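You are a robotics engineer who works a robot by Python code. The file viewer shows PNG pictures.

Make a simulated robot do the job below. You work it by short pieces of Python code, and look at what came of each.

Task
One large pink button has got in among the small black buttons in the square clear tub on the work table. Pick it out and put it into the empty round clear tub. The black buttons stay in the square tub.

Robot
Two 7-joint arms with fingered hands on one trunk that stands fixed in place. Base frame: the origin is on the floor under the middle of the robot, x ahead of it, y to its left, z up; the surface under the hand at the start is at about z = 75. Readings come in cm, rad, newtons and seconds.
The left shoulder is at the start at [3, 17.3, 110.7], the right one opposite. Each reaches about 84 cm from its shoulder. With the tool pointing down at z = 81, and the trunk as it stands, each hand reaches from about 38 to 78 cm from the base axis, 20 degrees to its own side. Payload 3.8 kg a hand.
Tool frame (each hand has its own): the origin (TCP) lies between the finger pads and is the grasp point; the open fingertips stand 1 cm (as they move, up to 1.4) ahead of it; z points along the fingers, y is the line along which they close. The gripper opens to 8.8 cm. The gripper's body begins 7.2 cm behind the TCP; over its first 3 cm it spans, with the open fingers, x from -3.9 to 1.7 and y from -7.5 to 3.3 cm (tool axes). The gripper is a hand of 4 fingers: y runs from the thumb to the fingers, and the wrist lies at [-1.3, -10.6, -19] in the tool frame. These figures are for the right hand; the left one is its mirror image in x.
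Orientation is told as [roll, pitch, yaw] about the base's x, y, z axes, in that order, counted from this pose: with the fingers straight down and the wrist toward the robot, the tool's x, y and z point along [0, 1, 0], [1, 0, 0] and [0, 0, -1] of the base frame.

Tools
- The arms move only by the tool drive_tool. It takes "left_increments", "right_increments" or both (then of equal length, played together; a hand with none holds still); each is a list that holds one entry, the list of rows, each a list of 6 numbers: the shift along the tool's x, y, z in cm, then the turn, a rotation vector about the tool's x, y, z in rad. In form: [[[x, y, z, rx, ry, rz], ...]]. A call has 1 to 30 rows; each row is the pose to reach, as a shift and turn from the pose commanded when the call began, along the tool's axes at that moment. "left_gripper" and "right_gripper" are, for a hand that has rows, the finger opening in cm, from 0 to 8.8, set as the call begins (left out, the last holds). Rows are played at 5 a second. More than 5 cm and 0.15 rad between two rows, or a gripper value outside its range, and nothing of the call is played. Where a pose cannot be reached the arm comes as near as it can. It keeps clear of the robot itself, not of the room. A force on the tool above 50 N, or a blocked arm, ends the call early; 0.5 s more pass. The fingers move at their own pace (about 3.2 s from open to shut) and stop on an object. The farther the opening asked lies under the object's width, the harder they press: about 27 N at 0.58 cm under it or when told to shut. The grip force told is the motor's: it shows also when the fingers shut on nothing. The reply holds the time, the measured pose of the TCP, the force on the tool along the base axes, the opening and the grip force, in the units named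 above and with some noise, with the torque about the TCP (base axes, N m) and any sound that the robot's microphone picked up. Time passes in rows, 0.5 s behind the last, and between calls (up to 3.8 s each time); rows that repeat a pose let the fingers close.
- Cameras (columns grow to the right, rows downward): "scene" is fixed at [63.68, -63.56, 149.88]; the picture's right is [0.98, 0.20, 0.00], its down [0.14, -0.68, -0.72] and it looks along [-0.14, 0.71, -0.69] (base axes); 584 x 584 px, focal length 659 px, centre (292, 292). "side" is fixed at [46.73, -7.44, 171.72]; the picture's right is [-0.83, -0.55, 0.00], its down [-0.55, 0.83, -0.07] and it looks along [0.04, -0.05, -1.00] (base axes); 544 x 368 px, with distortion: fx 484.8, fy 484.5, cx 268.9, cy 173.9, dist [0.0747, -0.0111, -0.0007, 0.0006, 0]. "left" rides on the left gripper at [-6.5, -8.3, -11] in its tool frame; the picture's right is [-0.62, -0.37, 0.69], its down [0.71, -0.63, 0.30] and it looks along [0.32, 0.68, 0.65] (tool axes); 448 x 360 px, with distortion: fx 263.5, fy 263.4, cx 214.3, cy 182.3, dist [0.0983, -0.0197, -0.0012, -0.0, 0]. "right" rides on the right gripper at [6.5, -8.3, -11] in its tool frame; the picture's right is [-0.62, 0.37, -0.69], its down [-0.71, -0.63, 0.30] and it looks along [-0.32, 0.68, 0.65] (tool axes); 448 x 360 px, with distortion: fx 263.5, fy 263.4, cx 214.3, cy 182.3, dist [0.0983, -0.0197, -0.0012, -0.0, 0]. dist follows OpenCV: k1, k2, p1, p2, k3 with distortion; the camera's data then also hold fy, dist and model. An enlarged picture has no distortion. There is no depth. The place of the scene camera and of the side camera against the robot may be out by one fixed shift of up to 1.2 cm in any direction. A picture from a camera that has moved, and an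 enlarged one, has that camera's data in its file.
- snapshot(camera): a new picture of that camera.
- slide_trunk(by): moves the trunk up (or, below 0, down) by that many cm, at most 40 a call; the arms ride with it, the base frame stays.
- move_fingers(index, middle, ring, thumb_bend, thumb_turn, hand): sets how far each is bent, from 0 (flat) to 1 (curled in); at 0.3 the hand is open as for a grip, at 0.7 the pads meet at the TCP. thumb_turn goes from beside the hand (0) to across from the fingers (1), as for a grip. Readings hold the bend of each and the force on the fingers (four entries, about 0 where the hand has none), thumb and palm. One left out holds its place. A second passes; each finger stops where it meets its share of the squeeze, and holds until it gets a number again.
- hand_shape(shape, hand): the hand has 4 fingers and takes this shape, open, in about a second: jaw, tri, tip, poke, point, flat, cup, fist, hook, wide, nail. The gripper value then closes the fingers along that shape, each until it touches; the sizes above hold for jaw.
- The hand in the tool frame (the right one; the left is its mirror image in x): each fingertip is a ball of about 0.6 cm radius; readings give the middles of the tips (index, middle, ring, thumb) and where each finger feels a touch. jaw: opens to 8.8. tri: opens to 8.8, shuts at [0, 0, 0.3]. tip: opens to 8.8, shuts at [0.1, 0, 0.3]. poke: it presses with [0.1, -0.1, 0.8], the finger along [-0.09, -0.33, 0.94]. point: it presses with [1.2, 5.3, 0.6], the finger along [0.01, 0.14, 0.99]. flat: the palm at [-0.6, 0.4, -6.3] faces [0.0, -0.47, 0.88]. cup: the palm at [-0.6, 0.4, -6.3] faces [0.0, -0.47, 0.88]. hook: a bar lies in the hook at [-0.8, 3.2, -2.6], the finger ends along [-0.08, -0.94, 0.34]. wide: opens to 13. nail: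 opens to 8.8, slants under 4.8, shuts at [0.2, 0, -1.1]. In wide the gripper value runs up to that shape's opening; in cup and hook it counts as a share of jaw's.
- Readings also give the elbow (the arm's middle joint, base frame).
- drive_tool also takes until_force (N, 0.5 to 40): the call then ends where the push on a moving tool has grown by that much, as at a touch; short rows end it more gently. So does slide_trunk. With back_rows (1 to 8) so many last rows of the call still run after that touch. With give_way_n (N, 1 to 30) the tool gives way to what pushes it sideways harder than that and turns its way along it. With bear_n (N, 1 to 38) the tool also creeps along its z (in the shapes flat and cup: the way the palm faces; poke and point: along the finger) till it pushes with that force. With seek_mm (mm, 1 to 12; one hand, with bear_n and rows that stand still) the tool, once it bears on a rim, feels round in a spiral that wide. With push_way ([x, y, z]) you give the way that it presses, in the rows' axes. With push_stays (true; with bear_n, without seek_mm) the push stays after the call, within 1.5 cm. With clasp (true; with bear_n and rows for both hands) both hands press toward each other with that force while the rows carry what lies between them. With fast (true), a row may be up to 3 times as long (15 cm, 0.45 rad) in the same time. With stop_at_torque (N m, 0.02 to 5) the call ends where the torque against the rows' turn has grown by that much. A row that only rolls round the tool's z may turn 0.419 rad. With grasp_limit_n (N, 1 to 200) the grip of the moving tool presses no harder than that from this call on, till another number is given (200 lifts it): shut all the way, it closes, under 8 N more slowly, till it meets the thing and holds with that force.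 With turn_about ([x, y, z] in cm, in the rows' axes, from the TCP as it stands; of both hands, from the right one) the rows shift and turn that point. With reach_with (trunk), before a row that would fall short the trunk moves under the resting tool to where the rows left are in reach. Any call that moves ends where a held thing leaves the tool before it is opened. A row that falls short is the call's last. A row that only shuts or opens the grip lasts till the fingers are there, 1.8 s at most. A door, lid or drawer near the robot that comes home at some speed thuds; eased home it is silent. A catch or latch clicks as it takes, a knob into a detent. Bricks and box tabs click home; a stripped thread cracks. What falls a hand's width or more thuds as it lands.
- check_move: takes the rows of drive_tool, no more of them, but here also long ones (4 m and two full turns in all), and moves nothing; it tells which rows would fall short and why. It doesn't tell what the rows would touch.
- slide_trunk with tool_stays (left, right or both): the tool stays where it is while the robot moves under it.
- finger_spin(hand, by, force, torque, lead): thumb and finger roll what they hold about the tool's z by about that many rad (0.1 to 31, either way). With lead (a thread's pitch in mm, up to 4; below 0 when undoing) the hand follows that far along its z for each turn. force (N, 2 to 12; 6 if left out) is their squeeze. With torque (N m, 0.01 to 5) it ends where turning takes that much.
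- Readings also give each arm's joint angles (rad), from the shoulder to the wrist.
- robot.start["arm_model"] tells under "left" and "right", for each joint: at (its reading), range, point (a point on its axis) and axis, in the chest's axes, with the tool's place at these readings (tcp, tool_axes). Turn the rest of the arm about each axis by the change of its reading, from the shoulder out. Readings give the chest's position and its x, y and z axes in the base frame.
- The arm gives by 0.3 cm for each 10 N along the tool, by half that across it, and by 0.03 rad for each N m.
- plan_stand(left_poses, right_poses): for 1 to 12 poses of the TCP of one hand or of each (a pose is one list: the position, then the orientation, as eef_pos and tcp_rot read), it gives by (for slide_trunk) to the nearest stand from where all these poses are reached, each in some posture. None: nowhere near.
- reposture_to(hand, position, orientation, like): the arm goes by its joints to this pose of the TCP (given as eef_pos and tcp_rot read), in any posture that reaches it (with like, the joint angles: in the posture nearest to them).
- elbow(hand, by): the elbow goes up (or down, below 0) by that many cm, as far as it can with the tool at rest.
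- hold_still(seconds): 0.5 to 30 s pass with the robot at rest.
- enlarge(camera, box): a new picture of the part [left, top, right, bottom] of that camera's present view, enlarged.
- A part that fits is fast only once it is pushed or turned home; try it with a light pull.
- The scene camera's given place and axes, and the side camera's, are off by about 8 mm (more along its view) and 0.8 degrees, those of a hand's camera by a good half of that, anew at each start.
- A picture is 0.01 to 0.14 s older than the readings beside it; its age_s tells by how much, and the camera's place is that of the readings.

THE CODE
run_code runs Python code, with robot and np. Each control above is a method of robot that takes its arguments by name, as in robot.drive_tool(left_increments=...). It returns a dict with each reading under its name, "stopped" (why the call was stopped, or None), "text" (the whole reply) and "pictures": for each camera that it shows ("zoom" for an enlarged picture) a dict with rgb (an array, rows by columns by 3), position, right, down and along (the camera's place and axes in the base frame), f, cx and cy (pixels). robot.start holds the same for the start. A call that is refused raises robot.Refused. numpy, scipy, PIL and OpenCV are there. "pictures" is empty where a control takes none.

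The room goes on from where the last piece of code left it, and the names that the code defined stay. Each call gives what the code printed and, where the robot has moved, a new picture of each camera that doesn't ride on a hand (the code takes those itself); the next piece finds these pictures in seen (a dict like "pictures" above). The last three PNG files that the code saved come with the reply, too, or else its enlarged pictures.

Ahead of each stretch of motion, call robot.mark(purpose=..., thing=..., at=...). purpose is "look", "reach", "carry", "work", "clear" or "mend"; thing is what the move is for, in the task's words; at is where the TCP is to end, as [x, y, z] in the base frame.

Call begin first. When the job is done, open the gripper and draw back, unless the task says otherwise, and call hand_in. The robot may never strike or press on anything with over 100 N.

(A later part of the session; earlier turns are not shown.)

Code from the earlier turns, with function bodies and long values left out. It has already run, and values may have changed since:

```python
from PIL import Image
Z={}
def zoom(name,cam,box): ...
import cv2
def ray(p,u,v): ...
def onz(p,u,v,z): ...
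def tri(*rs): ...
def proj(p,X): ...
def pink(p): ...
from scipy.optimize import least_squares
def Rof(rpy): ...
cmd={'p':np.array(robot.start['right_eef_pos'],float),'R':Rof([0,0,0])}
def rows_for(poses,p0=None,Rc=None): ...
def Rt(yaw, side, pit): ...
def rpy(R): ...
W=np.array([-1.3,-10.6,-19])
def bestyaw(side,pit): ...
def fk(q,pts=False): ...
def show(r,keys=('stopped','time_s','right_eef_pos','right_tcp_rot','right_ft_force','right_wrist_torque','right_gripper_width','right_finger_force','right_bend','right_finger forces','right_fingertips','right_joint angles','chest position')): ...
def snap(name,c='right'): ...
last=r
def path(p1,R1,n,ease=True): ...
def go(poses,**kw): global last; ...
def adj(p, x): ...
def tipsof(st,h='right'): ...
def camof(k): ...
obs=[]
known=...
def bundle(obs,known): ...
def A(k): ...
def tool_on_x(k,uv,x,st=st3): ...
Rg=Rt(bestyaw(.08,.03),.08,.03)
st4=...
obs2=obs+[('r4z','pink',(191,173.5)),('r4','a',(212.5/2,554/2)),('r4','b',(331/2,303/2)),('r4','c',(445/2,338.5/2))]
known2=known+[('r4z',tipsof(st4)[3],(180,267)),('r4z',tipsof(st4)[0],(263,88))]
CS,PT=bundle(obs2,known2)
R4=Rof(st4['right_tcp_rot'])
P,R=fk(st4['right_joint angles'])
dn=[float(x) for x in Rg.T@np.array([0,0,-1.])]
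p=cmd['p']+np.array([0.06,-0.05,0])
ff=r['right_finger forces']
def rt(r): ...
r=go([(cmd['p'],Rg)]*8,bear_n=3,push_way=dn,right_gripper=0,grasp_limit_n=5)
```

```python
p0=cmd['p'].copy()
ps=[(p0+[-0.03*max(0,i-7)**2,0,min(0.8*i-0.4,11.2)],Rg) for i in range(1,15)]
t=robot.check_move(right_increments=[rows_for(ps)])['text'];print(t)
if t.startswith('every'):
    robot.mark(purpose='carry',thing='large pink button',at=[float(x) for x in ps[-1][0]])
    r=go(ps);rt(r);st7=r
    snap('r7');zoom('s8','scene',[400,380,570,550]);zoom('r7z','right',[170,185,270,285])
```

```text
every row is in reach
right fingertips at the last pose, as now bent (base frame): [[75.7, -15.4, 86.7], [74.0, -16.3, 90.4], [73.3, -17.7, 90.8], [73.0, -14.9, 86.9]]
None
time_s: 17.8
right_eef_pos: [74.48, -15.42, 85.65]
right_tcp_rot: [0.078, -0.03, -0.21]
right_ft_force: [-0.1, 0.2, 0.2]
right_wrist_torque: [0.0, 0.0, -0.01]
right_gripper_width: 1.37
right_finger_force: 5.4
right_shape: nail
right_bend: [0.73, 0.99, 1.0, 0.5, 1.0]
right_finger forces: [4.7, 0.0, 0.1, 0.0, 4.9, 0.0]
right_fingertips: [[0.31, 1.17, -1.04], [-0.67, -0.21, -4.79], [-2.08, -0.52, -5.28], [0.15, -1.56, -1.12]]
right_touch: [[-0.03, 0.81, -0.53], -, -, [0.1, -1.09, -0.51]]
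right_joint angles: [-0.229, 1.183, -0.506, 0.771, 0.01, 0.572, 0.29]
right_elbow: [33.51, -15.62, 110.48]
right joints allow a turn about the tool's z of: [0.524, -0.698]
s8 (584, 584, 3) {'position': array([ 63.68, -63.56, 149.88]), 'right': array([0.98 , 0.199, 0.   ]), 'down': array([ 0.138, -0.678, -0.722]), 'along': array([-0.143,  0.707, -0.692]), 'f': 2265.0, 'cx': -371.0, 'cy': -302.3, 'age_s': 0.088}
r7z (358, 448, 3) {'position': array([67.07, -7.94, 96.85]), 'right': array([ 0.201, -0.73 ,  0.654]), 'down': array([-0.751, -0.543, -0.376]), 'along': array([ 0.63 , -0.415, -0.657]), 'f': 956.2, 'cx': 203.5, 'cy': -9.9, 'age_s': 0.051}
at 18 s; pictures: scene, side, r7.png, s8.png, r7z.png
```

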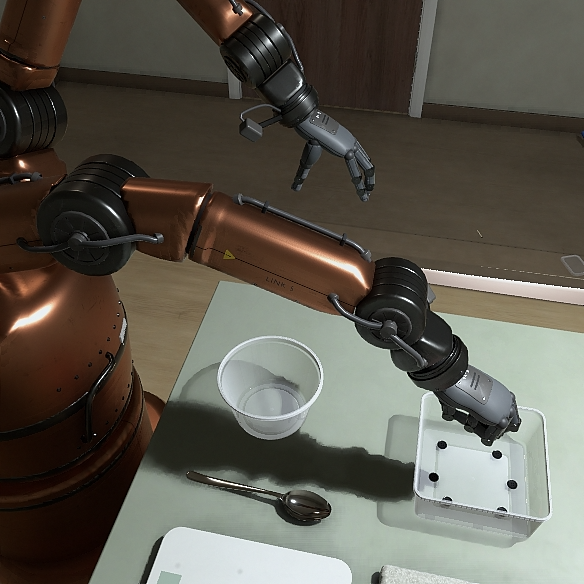

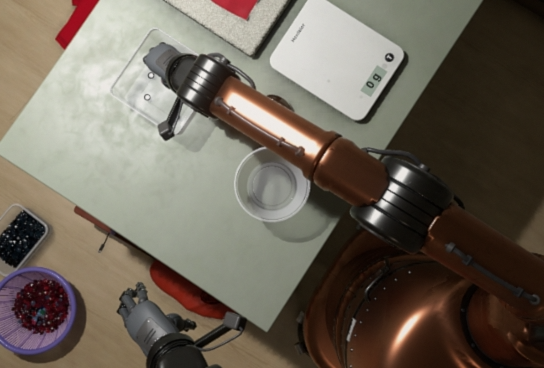

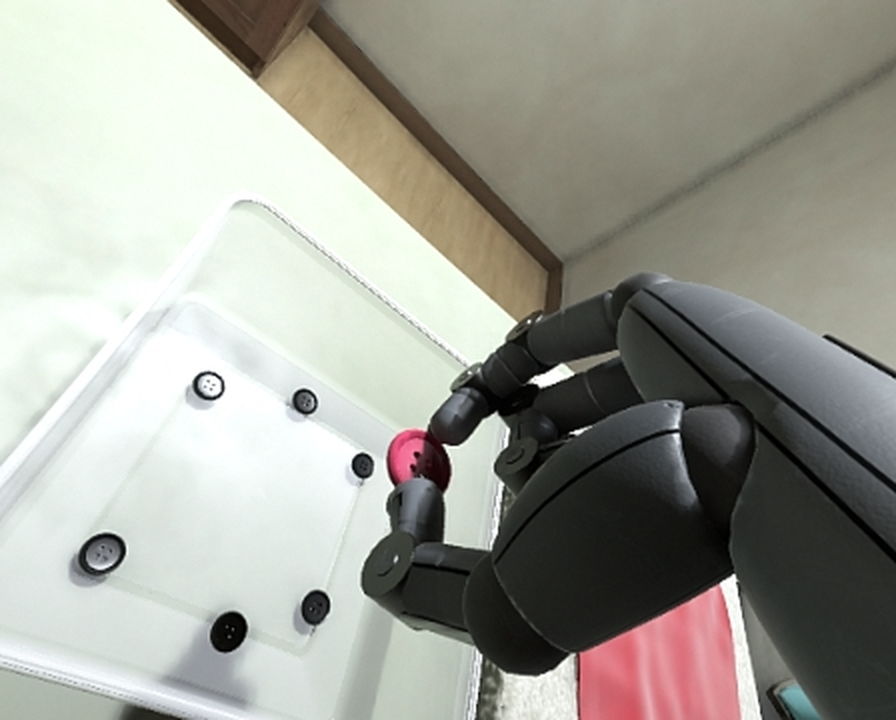

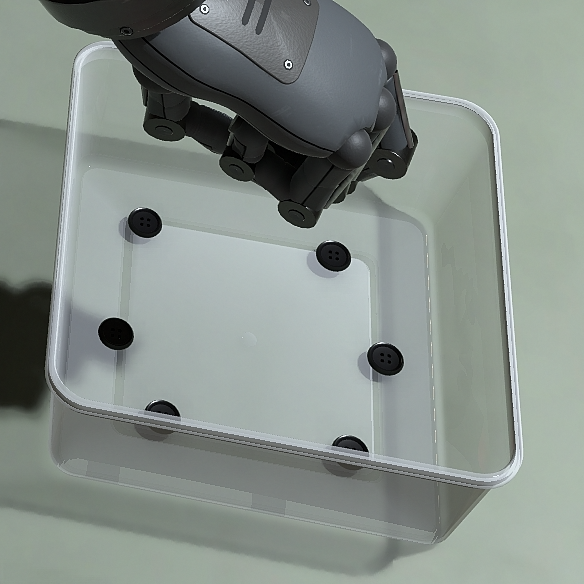

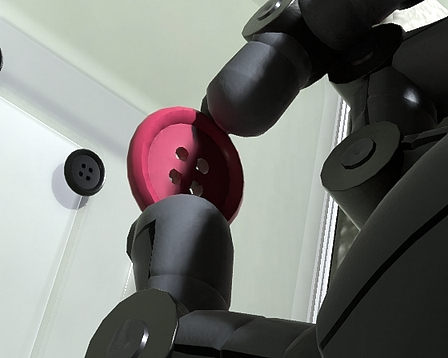

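```python
print('index pip @3.2',tool_on_x('s4t',(1005/2,700/2),-.45),'thumb ip',tool_on_x('s4t',(128/2,570/2),-.7))
p0=cmd['p'].copy();p1=np.array([48.55,-10.1,83.0]);n=18
ps=[]
for i in range(1,n+1):
    s=(1-np.cos(np.pi*min(1,i/(n-1))))/2
    u=np.clip((i-11)/(n-11),0,1);u=(1-np.cos(np.pi*u))/2
    p=p0+s*(p1-p0);p[2]=p0[2]+0.5*np.sin(np.pi*s)+u*(p1[2]-p0[2]);ps.append((p,Rg))
t=robot.check_move(right_increments=[rows_for(ps+[(p1-[0,0,8],Rg)])])['text'];print(t)
if t.startswith('every'):
    robot.mark(purpose='carry',thing='large pink button',at=[float(x) for x in p1])
    r=go(ps);rt(r);st8=r
    snap('r8');zoom('s9','scene',[190,300,350,460]);zoom('d9','side',[210,120,340,240])
```

```text
index pip @3.2 [-0.45   4.26  -3.515] thumb ip [-0.7   -4.083 -1.519]
every row is in reach
right fingertips at the last pose, as now bent (base frame): [[49.7, -10.2, 76.1], [47.9, -11.1, 79.8], [47.3, -12.5, 80.1], [47.0, -9.7, 76.1]]
None
time_s: 21.8
right_eef_pos: [48.57, -10.09, 83.03]
right_tcp_rot: [0.077, -0.031, -0.212]
right_ft_force: [-0.3, -0.1, -0.5]
right_wrist_torque: [0.07, 0.01, 0.01]
right_gripper_width: 1.33
right_finger_force: 4.7
right_shape: nail
right_bend: [0.73, 0.99, 1.0, 0.5, 1.0]
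right_finger forces: [5.6, 0.0, 0.0, 0.0, 5.5, 0.0]
right_fingertips: [[0.3, 1.19, -0.99], [-0.67, -0.21, -4.79], [-2.08, -0.43, -5.43], [0.23, -1.53, -1.24]]
right_touch: [[0.13, 0.81, -0.49], -, -, [0.15, -1.12, -0.65]]
right_joint angles: [-0.93, 0.78, -0.88, 2.187, 0.031, -0.173, 0.469]
right_elbow: [19.94, -7.99, 126.01]
right joints allow a turn about the tool's z of: [3.316, -0.698]
s9 (584, 584, 3) {'position': array([ 63.68, -63.56, 149.88]), 'right': array([0.98 , 0.199, 0.   ]), 'down': array([ 0.138, -0.678, -0.722]), 'along': array([-0.143,  0.707, -0.692]), 'f': 2406.6, 'cx': 372.3, 'cy': -29.2, 'age_s': 0.034}
d9 (371, 544, 3) {'position': array([ 46.73,  -7.44, 171.72]), 'right': array([-0.833, -0.553,  0.   ]), 'down': array([-0.552,  0.831, -0.066]), 'along': array([ 0.036, -0.055, -0.998]), 'f': 1500.9, 'cx': 253.2, 'cy': 166.6, 'age_s': 0.065}
at 22 s; pictures: scene, side, r8.png, s9.png, d9.png
```

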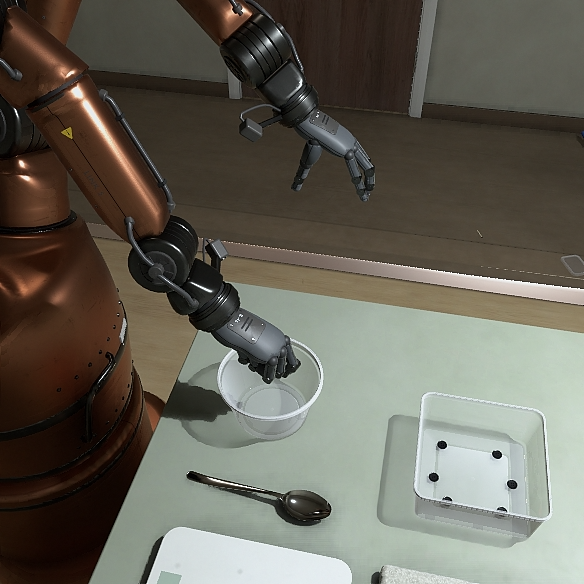

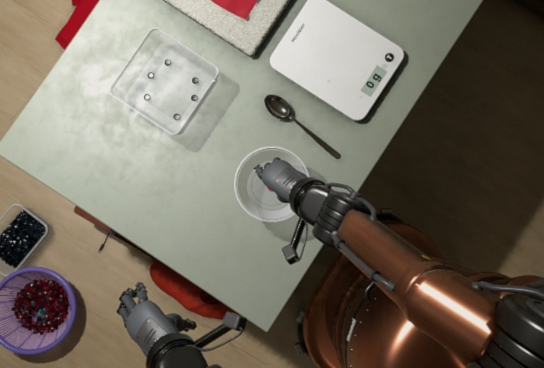

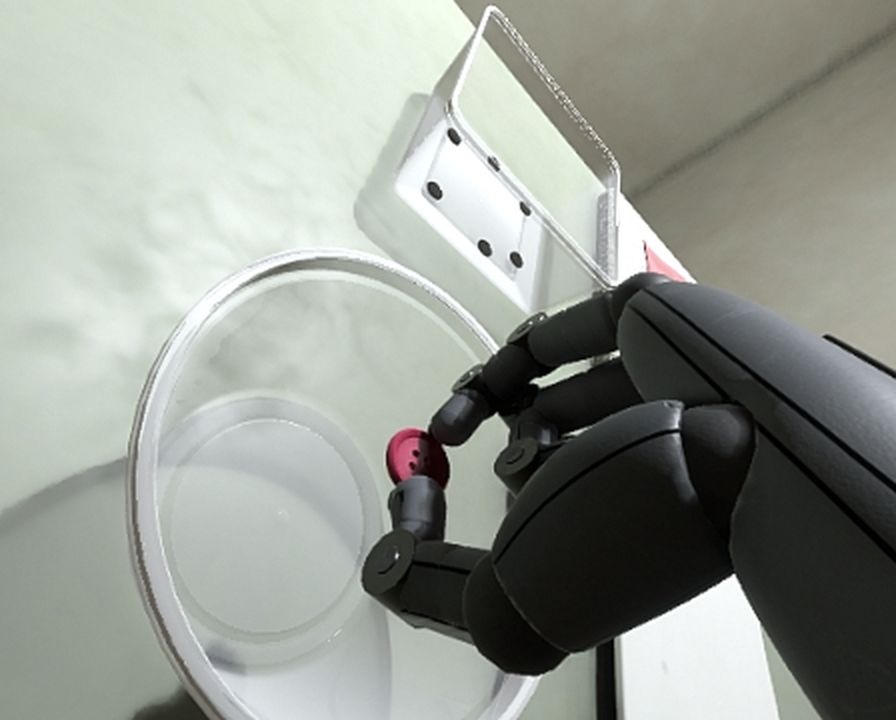

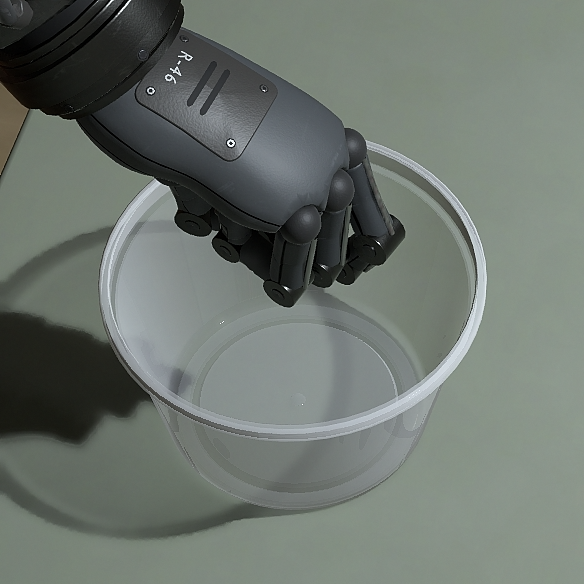

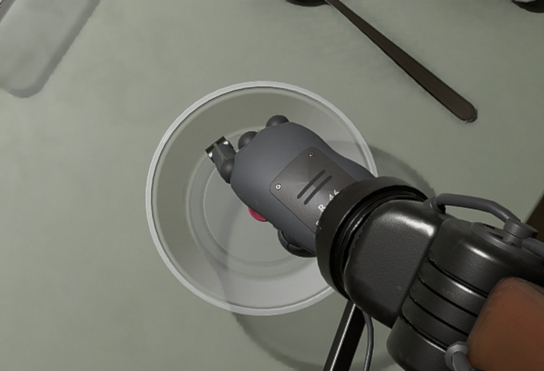

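```python
print(tri(ray(A('r8'),283/2,516/2),ray(A('s9'),300,400),ray(A('d2'),259,189)))
print(onz(A('r8'),283/2,516/2,75.3))
pr=[(127,480),(150,370),(210,292),(310,248),(410,272),(480,330),(140,590),(195,705)]
for z in (82.5,82.8,83.1):
    P=np.array([onz(A('r8'),a/2,b/2,z)[:2] for a,b in pr])
    s=least_squares(lambda x:np.linalg.norm(P-x[:2],axis=1)-x[2],[50,-15,7]);print(z,s.x)
zoom('s10','scene',[160,240,340,420])
im=Z['s10']['rgb'].copy();im=(255*(im/255.)**0.6).astype(np.uint8);im=cv2.resize(im,None,fx=2,fy=2,interpolation=cv2.INTER_CUBIC)
R8=Rof(st8['right_tcp_rot']);P8=np.array(st8['right_eef_pos'])
ax=np.array([0,.602,.7985]);e2=np.array([0,-.7985,.602]);th=np.linspace(0,2*np.pi,60)
for t,rr,col in [(9,3.2,(255,0,0)),(10,3.2,(0,255,0))]:
    C=W+t*ax+rr*(np.outer(np.cos(th),[1,0,0])+np.outer(np.sin(th),e2))
    Cw=P8+C@R8.T;print(t,Cw[Cw[:,2].argmin()]-P8)
    cv2.polylines(im,[np.int32(proj(A('s10'),Cw)*2)],False,col,1)
Image.fromarray(im).save('s10.png')
```

```text
(array([ 48.72 , -10.091,  75.381]), [np.float64(0.0411987085419213), np.float64(0.0895897538680429), np.float64(0.11587348942542366)])
[ 48.783 -10.157  75.3  ]
82.5 [ 48.774 -10.179   6.918]
82.8 [48.588 -9.982  6.732]
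83.1 [48.402 -9.785  6.547]
s10 (584, 584, 3) {'position': array([ 63.68, -63.56, 149.88]), 'right': array([0.98 , 0.199, 0.   ]), 'down': array([ 0.138, -0.678, -0.722]), 'along': array([-0.143,  0.707, -0.692]), 'f': 2139.2, 'cx': 428.3, 'cy': 168.7, 'age_s': 0.034}
9 [-8.356 -0.74   9.498]
10 [-7.73  -0.812  8.721]
at 22 s; pictures: s10.png
```

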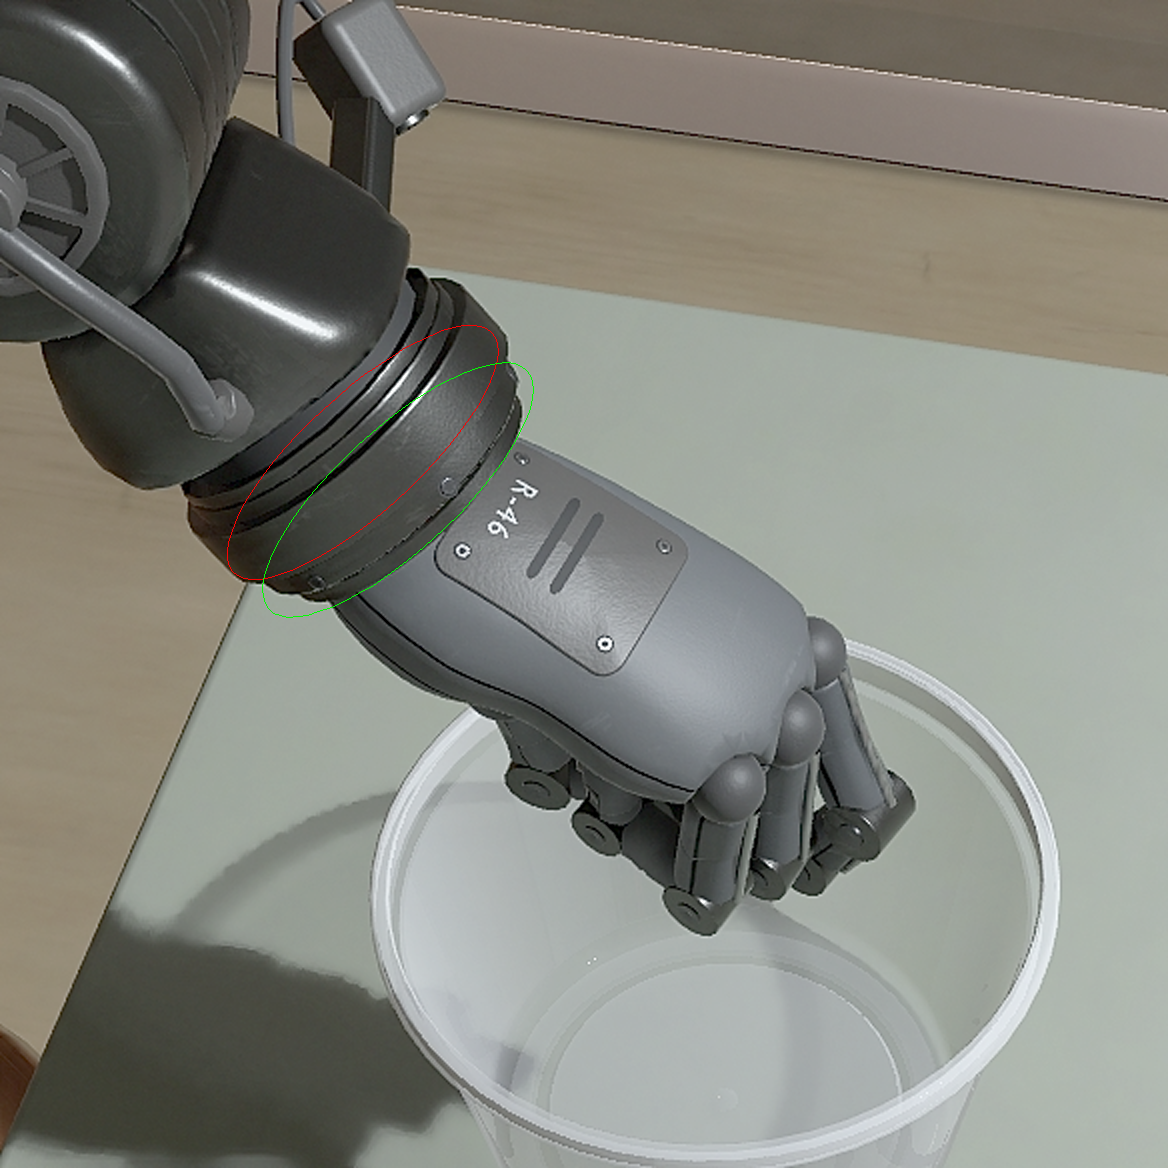

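```python
p1=np.array([48.75,-10.05,75.2])
robot.mark(purpose='carry',thing='large pink button',at=[float(x) for x in p1])
r=go(path(p1,Rg,12),until_force=1.8);rt(r);st9=r
snap('r9');zoom('s11','scene',[190,300,350,460]);zoom('r9z','right',[160,175,280,295])
```

```text
None
time_s: 25.6
right_eef_pos: [48.77, -10.16, 75.2]
right_tcp_rot: [0.077, -0.031, -0.212]
right_ft_force: [-0.3, -0.8, 0.4]
right_wrist_torque: [0.0, 0.02, 0.0]
right_gripper_width: 1.32
right_finger_force: 5.2
right_shape: nail
right_bend: [0.73, 0.99, 1.0, 0.5, 1.0]
right_finger forces: [5.7, 0.0, 0.0, 0.1, 5.6, 0.1]
right_fingertips: [[0.3, 1.19, -0.99], [-0.67, -0.21, -4.79], [-2.08, -0.43, -5.43], [0.23, -1.53, -1.24]]
right_touch: [[0.08, 0.85, -0.51], -, -, [0.17, -1.06, -0.57]]
right_joint angles: [-0.761, 0.972, -0.74, 2.162, 0.051, -0.375, 0.51]
right_elbow: [24.89, -6.42, 120.91]
right joints allow a turn about the tool's z of: [3.316, -6.283]
s11 (584, 584, 3) {'position': array([ 63.68, -63.56, 149.88]), 'right': array([0.98 , 0.199, 0.   ]), 'down': array([ 0.138, -0.678, -0.722]), 'along': array([-0.143,  0.707, -0.692]), 'f': 2406.6, 'cx': 372.3, 'cy': -29.2, 'age_s': 0.085}
r9z (358, 448, 3) {'position': array([41.41, -2.67, 86.38]), 'right': array([ 0.201, -0.728,  0.655]), 'down': array([-0.75 , -0.544, -0.375]), 'along': array([ 0.63 , -0.416, -0.656]), 'f': 797.8, 'cx': 206.9, 'cy': 22.0, 'age_s': 0.048}
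at 26 s; pictures: scene, side, r9.png, s11.png, r9z.png
```

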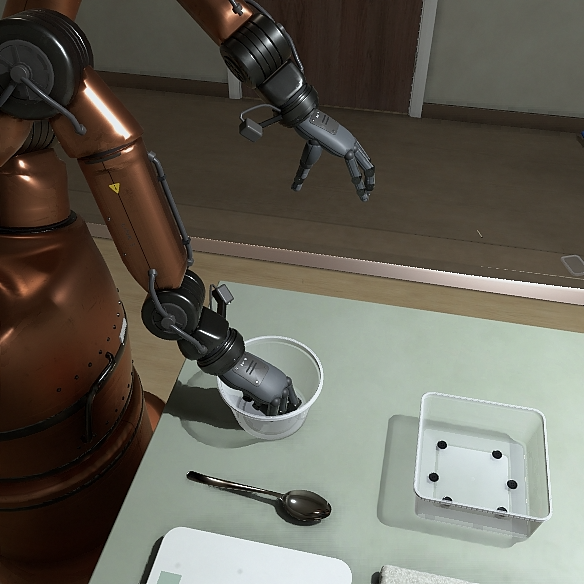

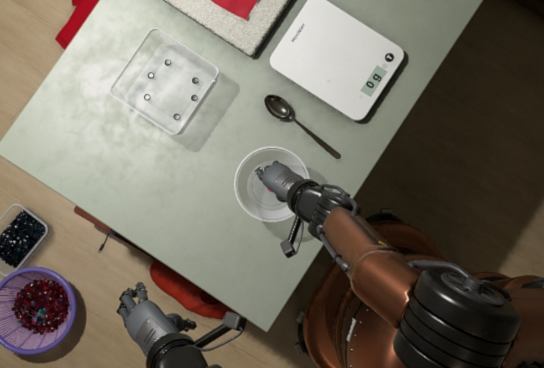

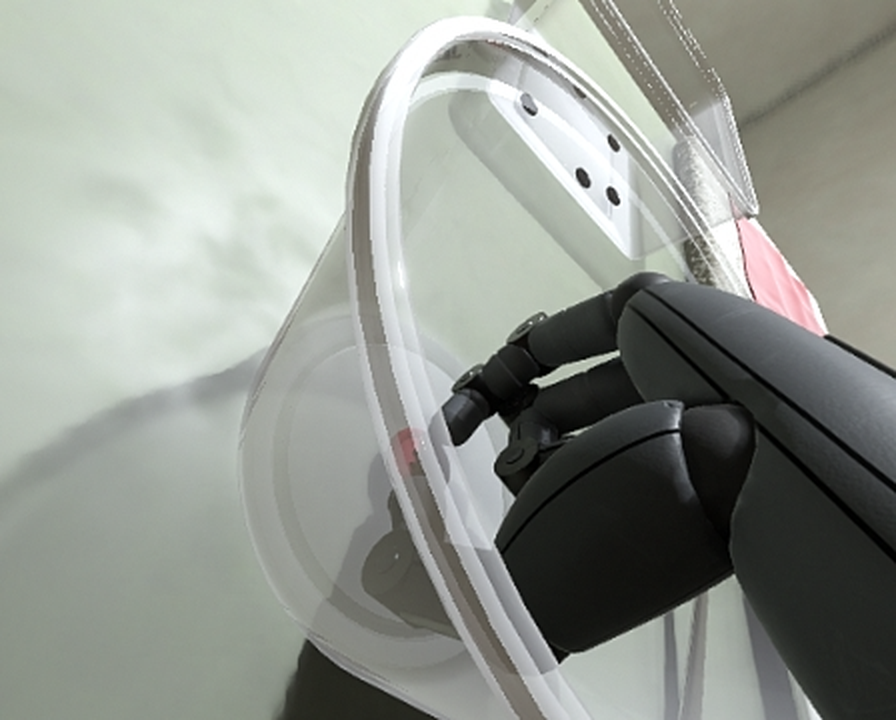

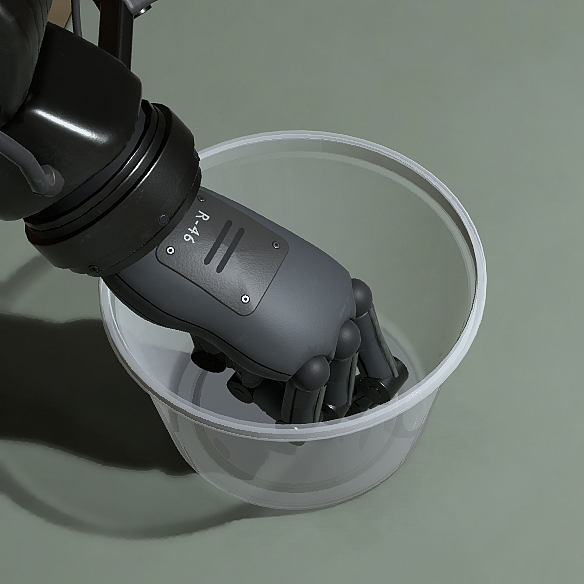

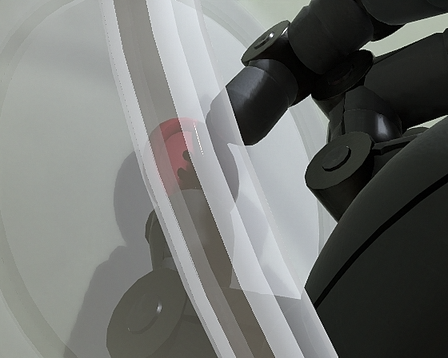

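```python
p2=cmd['p']+[0,0,10]
robot.mark(purpose='clear',thing='large pink button',at=[float(x) for x in p2])
r=go([(cmd['p'],Rg)]*3,right_gripper=2.5);rt(r)
ff=r['right_finger forces']
if r['right_gripper_width']>2.1 and max(ff)<0.6:
    r=go(path(p2,Rg,8));rt(r)
snap('r10');zoom('s12','scene',[190,300,350,460])
```

```text
None
time_s: 26.9
right_eef_pos: [48.77, -10.16, 75.21]
right_tcp_rot: [0.077, -0.031, -0.212]
right_ft_force: [-0.4, -0.3, -0.6]
right_mean force: [-0.19, 0.06, -0.07]
right_wrist_torque: [-0.02, 0.02, 0.02]
right_gripper_width: 2.55
right_finger_force: 0.1
right_shape: nail
right_bend: [0.7, 0.93, 0.95, 0.5, 1.0]
right_finger forces: [0.0, 0.0, 0.0, 0.0, 0.1, 0.0]
right_fingertips: [[0.11, 1.76, -1.05], [-0.72, -0.35, -4.03], [-2.07, -0.7, -4.67], [0.05, -1.89, -1.2]]
right_joint angles: [-0.761, 0.97, -0.74, 2.162, 0.051, -0.375, 0.51]
right_elbow: [24.89, -6.42, 120.91]
right joints allow a turn about the tool's z of: [3.316, -6.283]
None
time_s: 29.0
right_eef_pos: [48.59, -9.97, 85.05]
right_tcp_rot: [0.076, -0.03, -0.21]
right_ft_force: [0.0, 0.0, 0.8]
right_wrist_torque: [-0.02, 0.0, -0.03]
right_gripper_width: 2.55
right_finger_force: 0.0
right_shape: nail
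right_bend: [0.7, 0.93, 0.95, 0.5, 1.0]
right_finger forces: [0.0, 0.1, 0.0, 0.0, 0.0, 0.0]
right_fingertips: [[0.11, 1.76, -1.05], [-0.72, -0.35, -4.03], [-2.07, -0.7, -4.67], [0.05, -1.89, -1.2]]
right_joint angles: [-0.981, 0.737, -0.923, 2.178, 0.056, -0.11, 0.431]
right_elbow: [18.0, -8.56, 126.87]
right joints allow a turn about the tool's z of: [3.316, -0.698]
s12 (584, 584, 3) {'position': array([ 63.68, -63.56, 149.88]), 'right': array([0.98 , 0.199, 0.   ]), 'down': array([ 0.138, -0.678, -0.722]), 'along': array([-0.143,  0.707, -0.692]), 'f': 2406.6, 'cx': 372.3, 'cy': -29.2, 'age_s': 0.055}
at 29 s; pictures: scene, side, r10.png, s12.png
```

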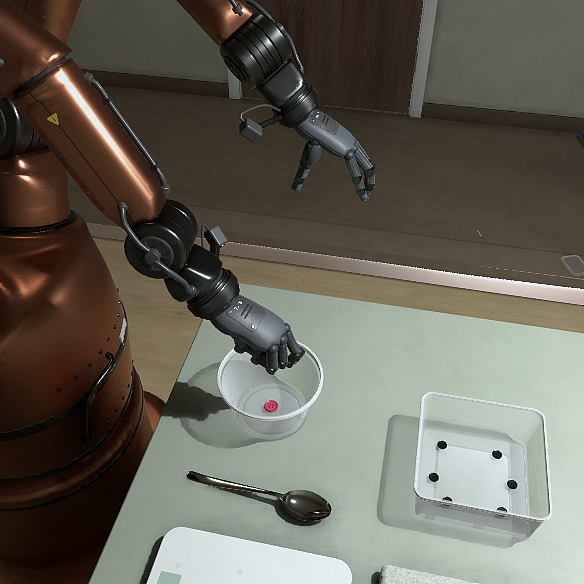

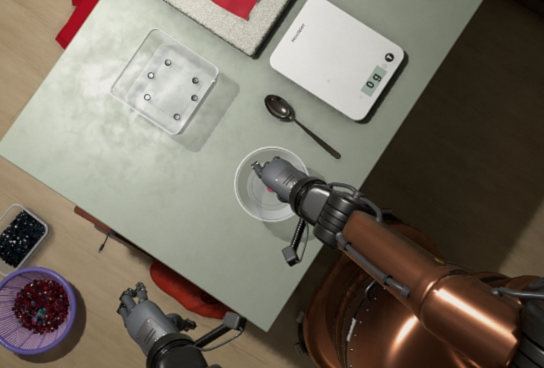

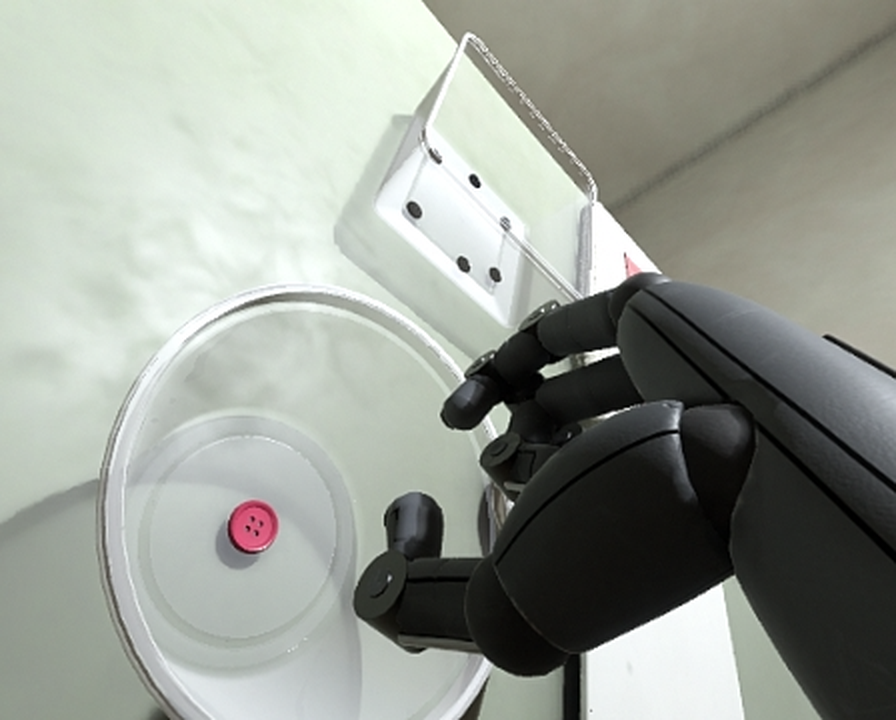

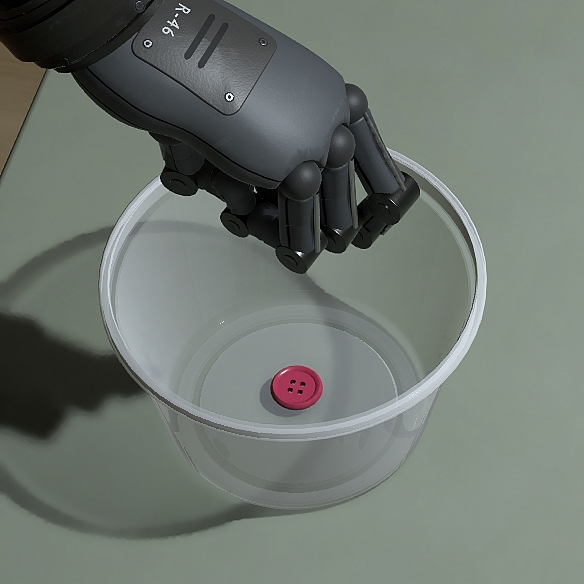

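```python
p3=np.array([48.0,-25.0,95.0])
ps=path(p3,Rof([0,0,-.1]),10)
t=robot.check_move(right_increments=[rows_for(ps)])['text'];print(t)
if t.startswith('every'):
    robot.mark(purpose='clear',thing='round clear tub',at=[float(x) for x in p3])
    r=go(ps,right_gripper=8.8);rt(r)
zoom('s13','scene',[200,300,570,560]);zoom('d13','side',[95,15,345,235])
```

```text
every row is in reach
right fingertips at the last pose, as now bent (base frame): [[49.7, -25.0, 96.1], [47.5, -25.7, 99.0], [47.1, -27.1, 99.7], [46.0, -24.8, 96.2]]
None
time_s: 31.4
right_eef_pos: [47.94, -24.93, 95.11]
right_tcp_rot: [0.005, 0.0, -0.106]
right_ft_force: [0.5, -1.7, 0.0]
right_wrist_torque: [0.01, -0.01, 0.0]
right_gripper_width: 7.74
right_finger_force: 0.0
right_shape: nail
right_bend: [0.31, 0.93, 0.95, 0.34, 0.97]
right_finger forces: [0.0, 0.0, 0.0, 0.1, 0.0, 0.0]
right_fingertips: [[0.0, 4.91, 0.24], [-0.72, -0.35, -4.03], [-2.07, -0.7, -4.67], [0.07, -5.07, 0.16]]
right_joint angles: [-0.806, 0.265, -1.002, 2.061, -0.225, 0.236, 0.091]
right_elbow: [12.16, -22.86, 130.23]
right joints allow a turn about the tool's z of: [3.316, -3.316]
s13 (584, 584, 3) {'position': array([ 63.68, -63.56, 149.88]), 'right': array([0.98 , 0.199, 0.   ]), 'down': array([ 0.138, -0.678, -0.722]), 'along': array([-0.143,  0.707, -0.692]), 'f': 1040.7, 'cx': 145.2, 'cy': 123.1, 'age_s': 0.09}
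d13 (371, 544, 3) {'position': array([ 46.73,  -7.44, 171.72]), 'right': array([-0.833, -0.553,  0.   ]), 'down': array([-0.552,  0.831, -0.066]), 'along': array([ 0.036, -0.055, -0.998]), 'f': 823.1, 'cx': 353.7, 'cy': 267.5, 'age_s': 0.066}
at 33 s; pictures: scene, side, s13.png, d13.png
```

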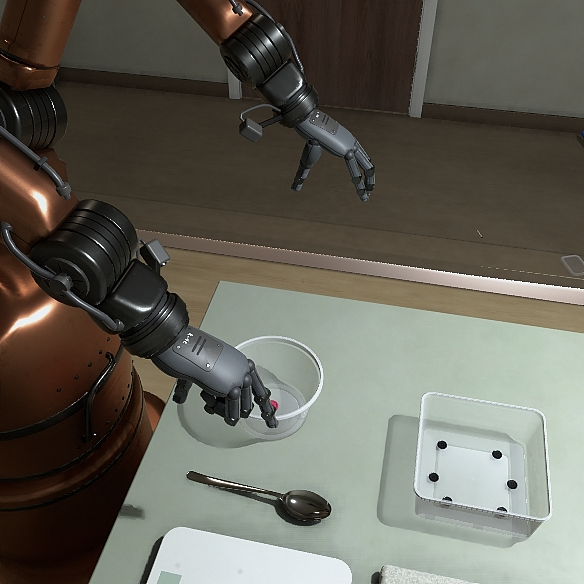

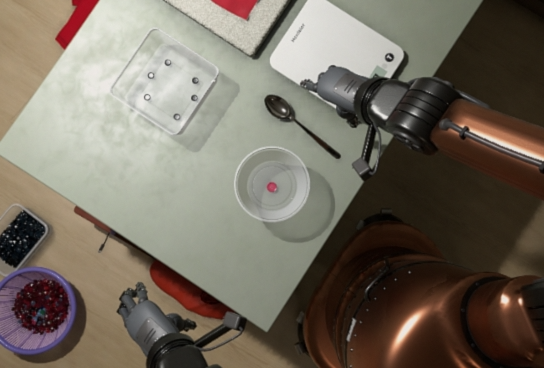

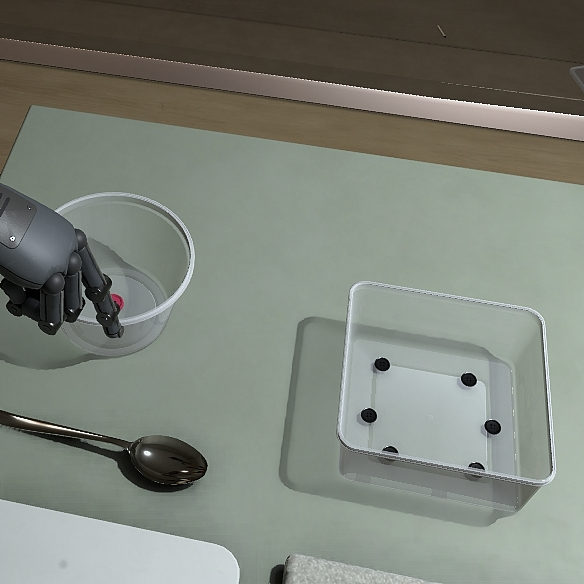

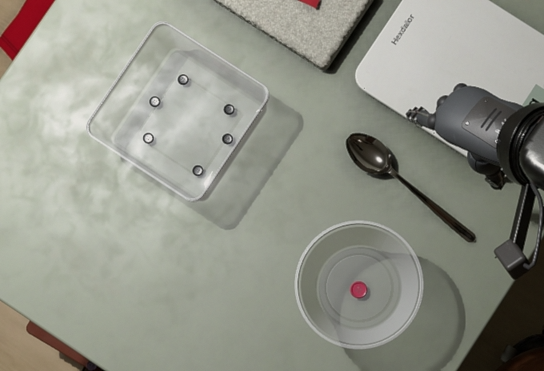

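Request:
hand_in()

```text
Handed in.
```

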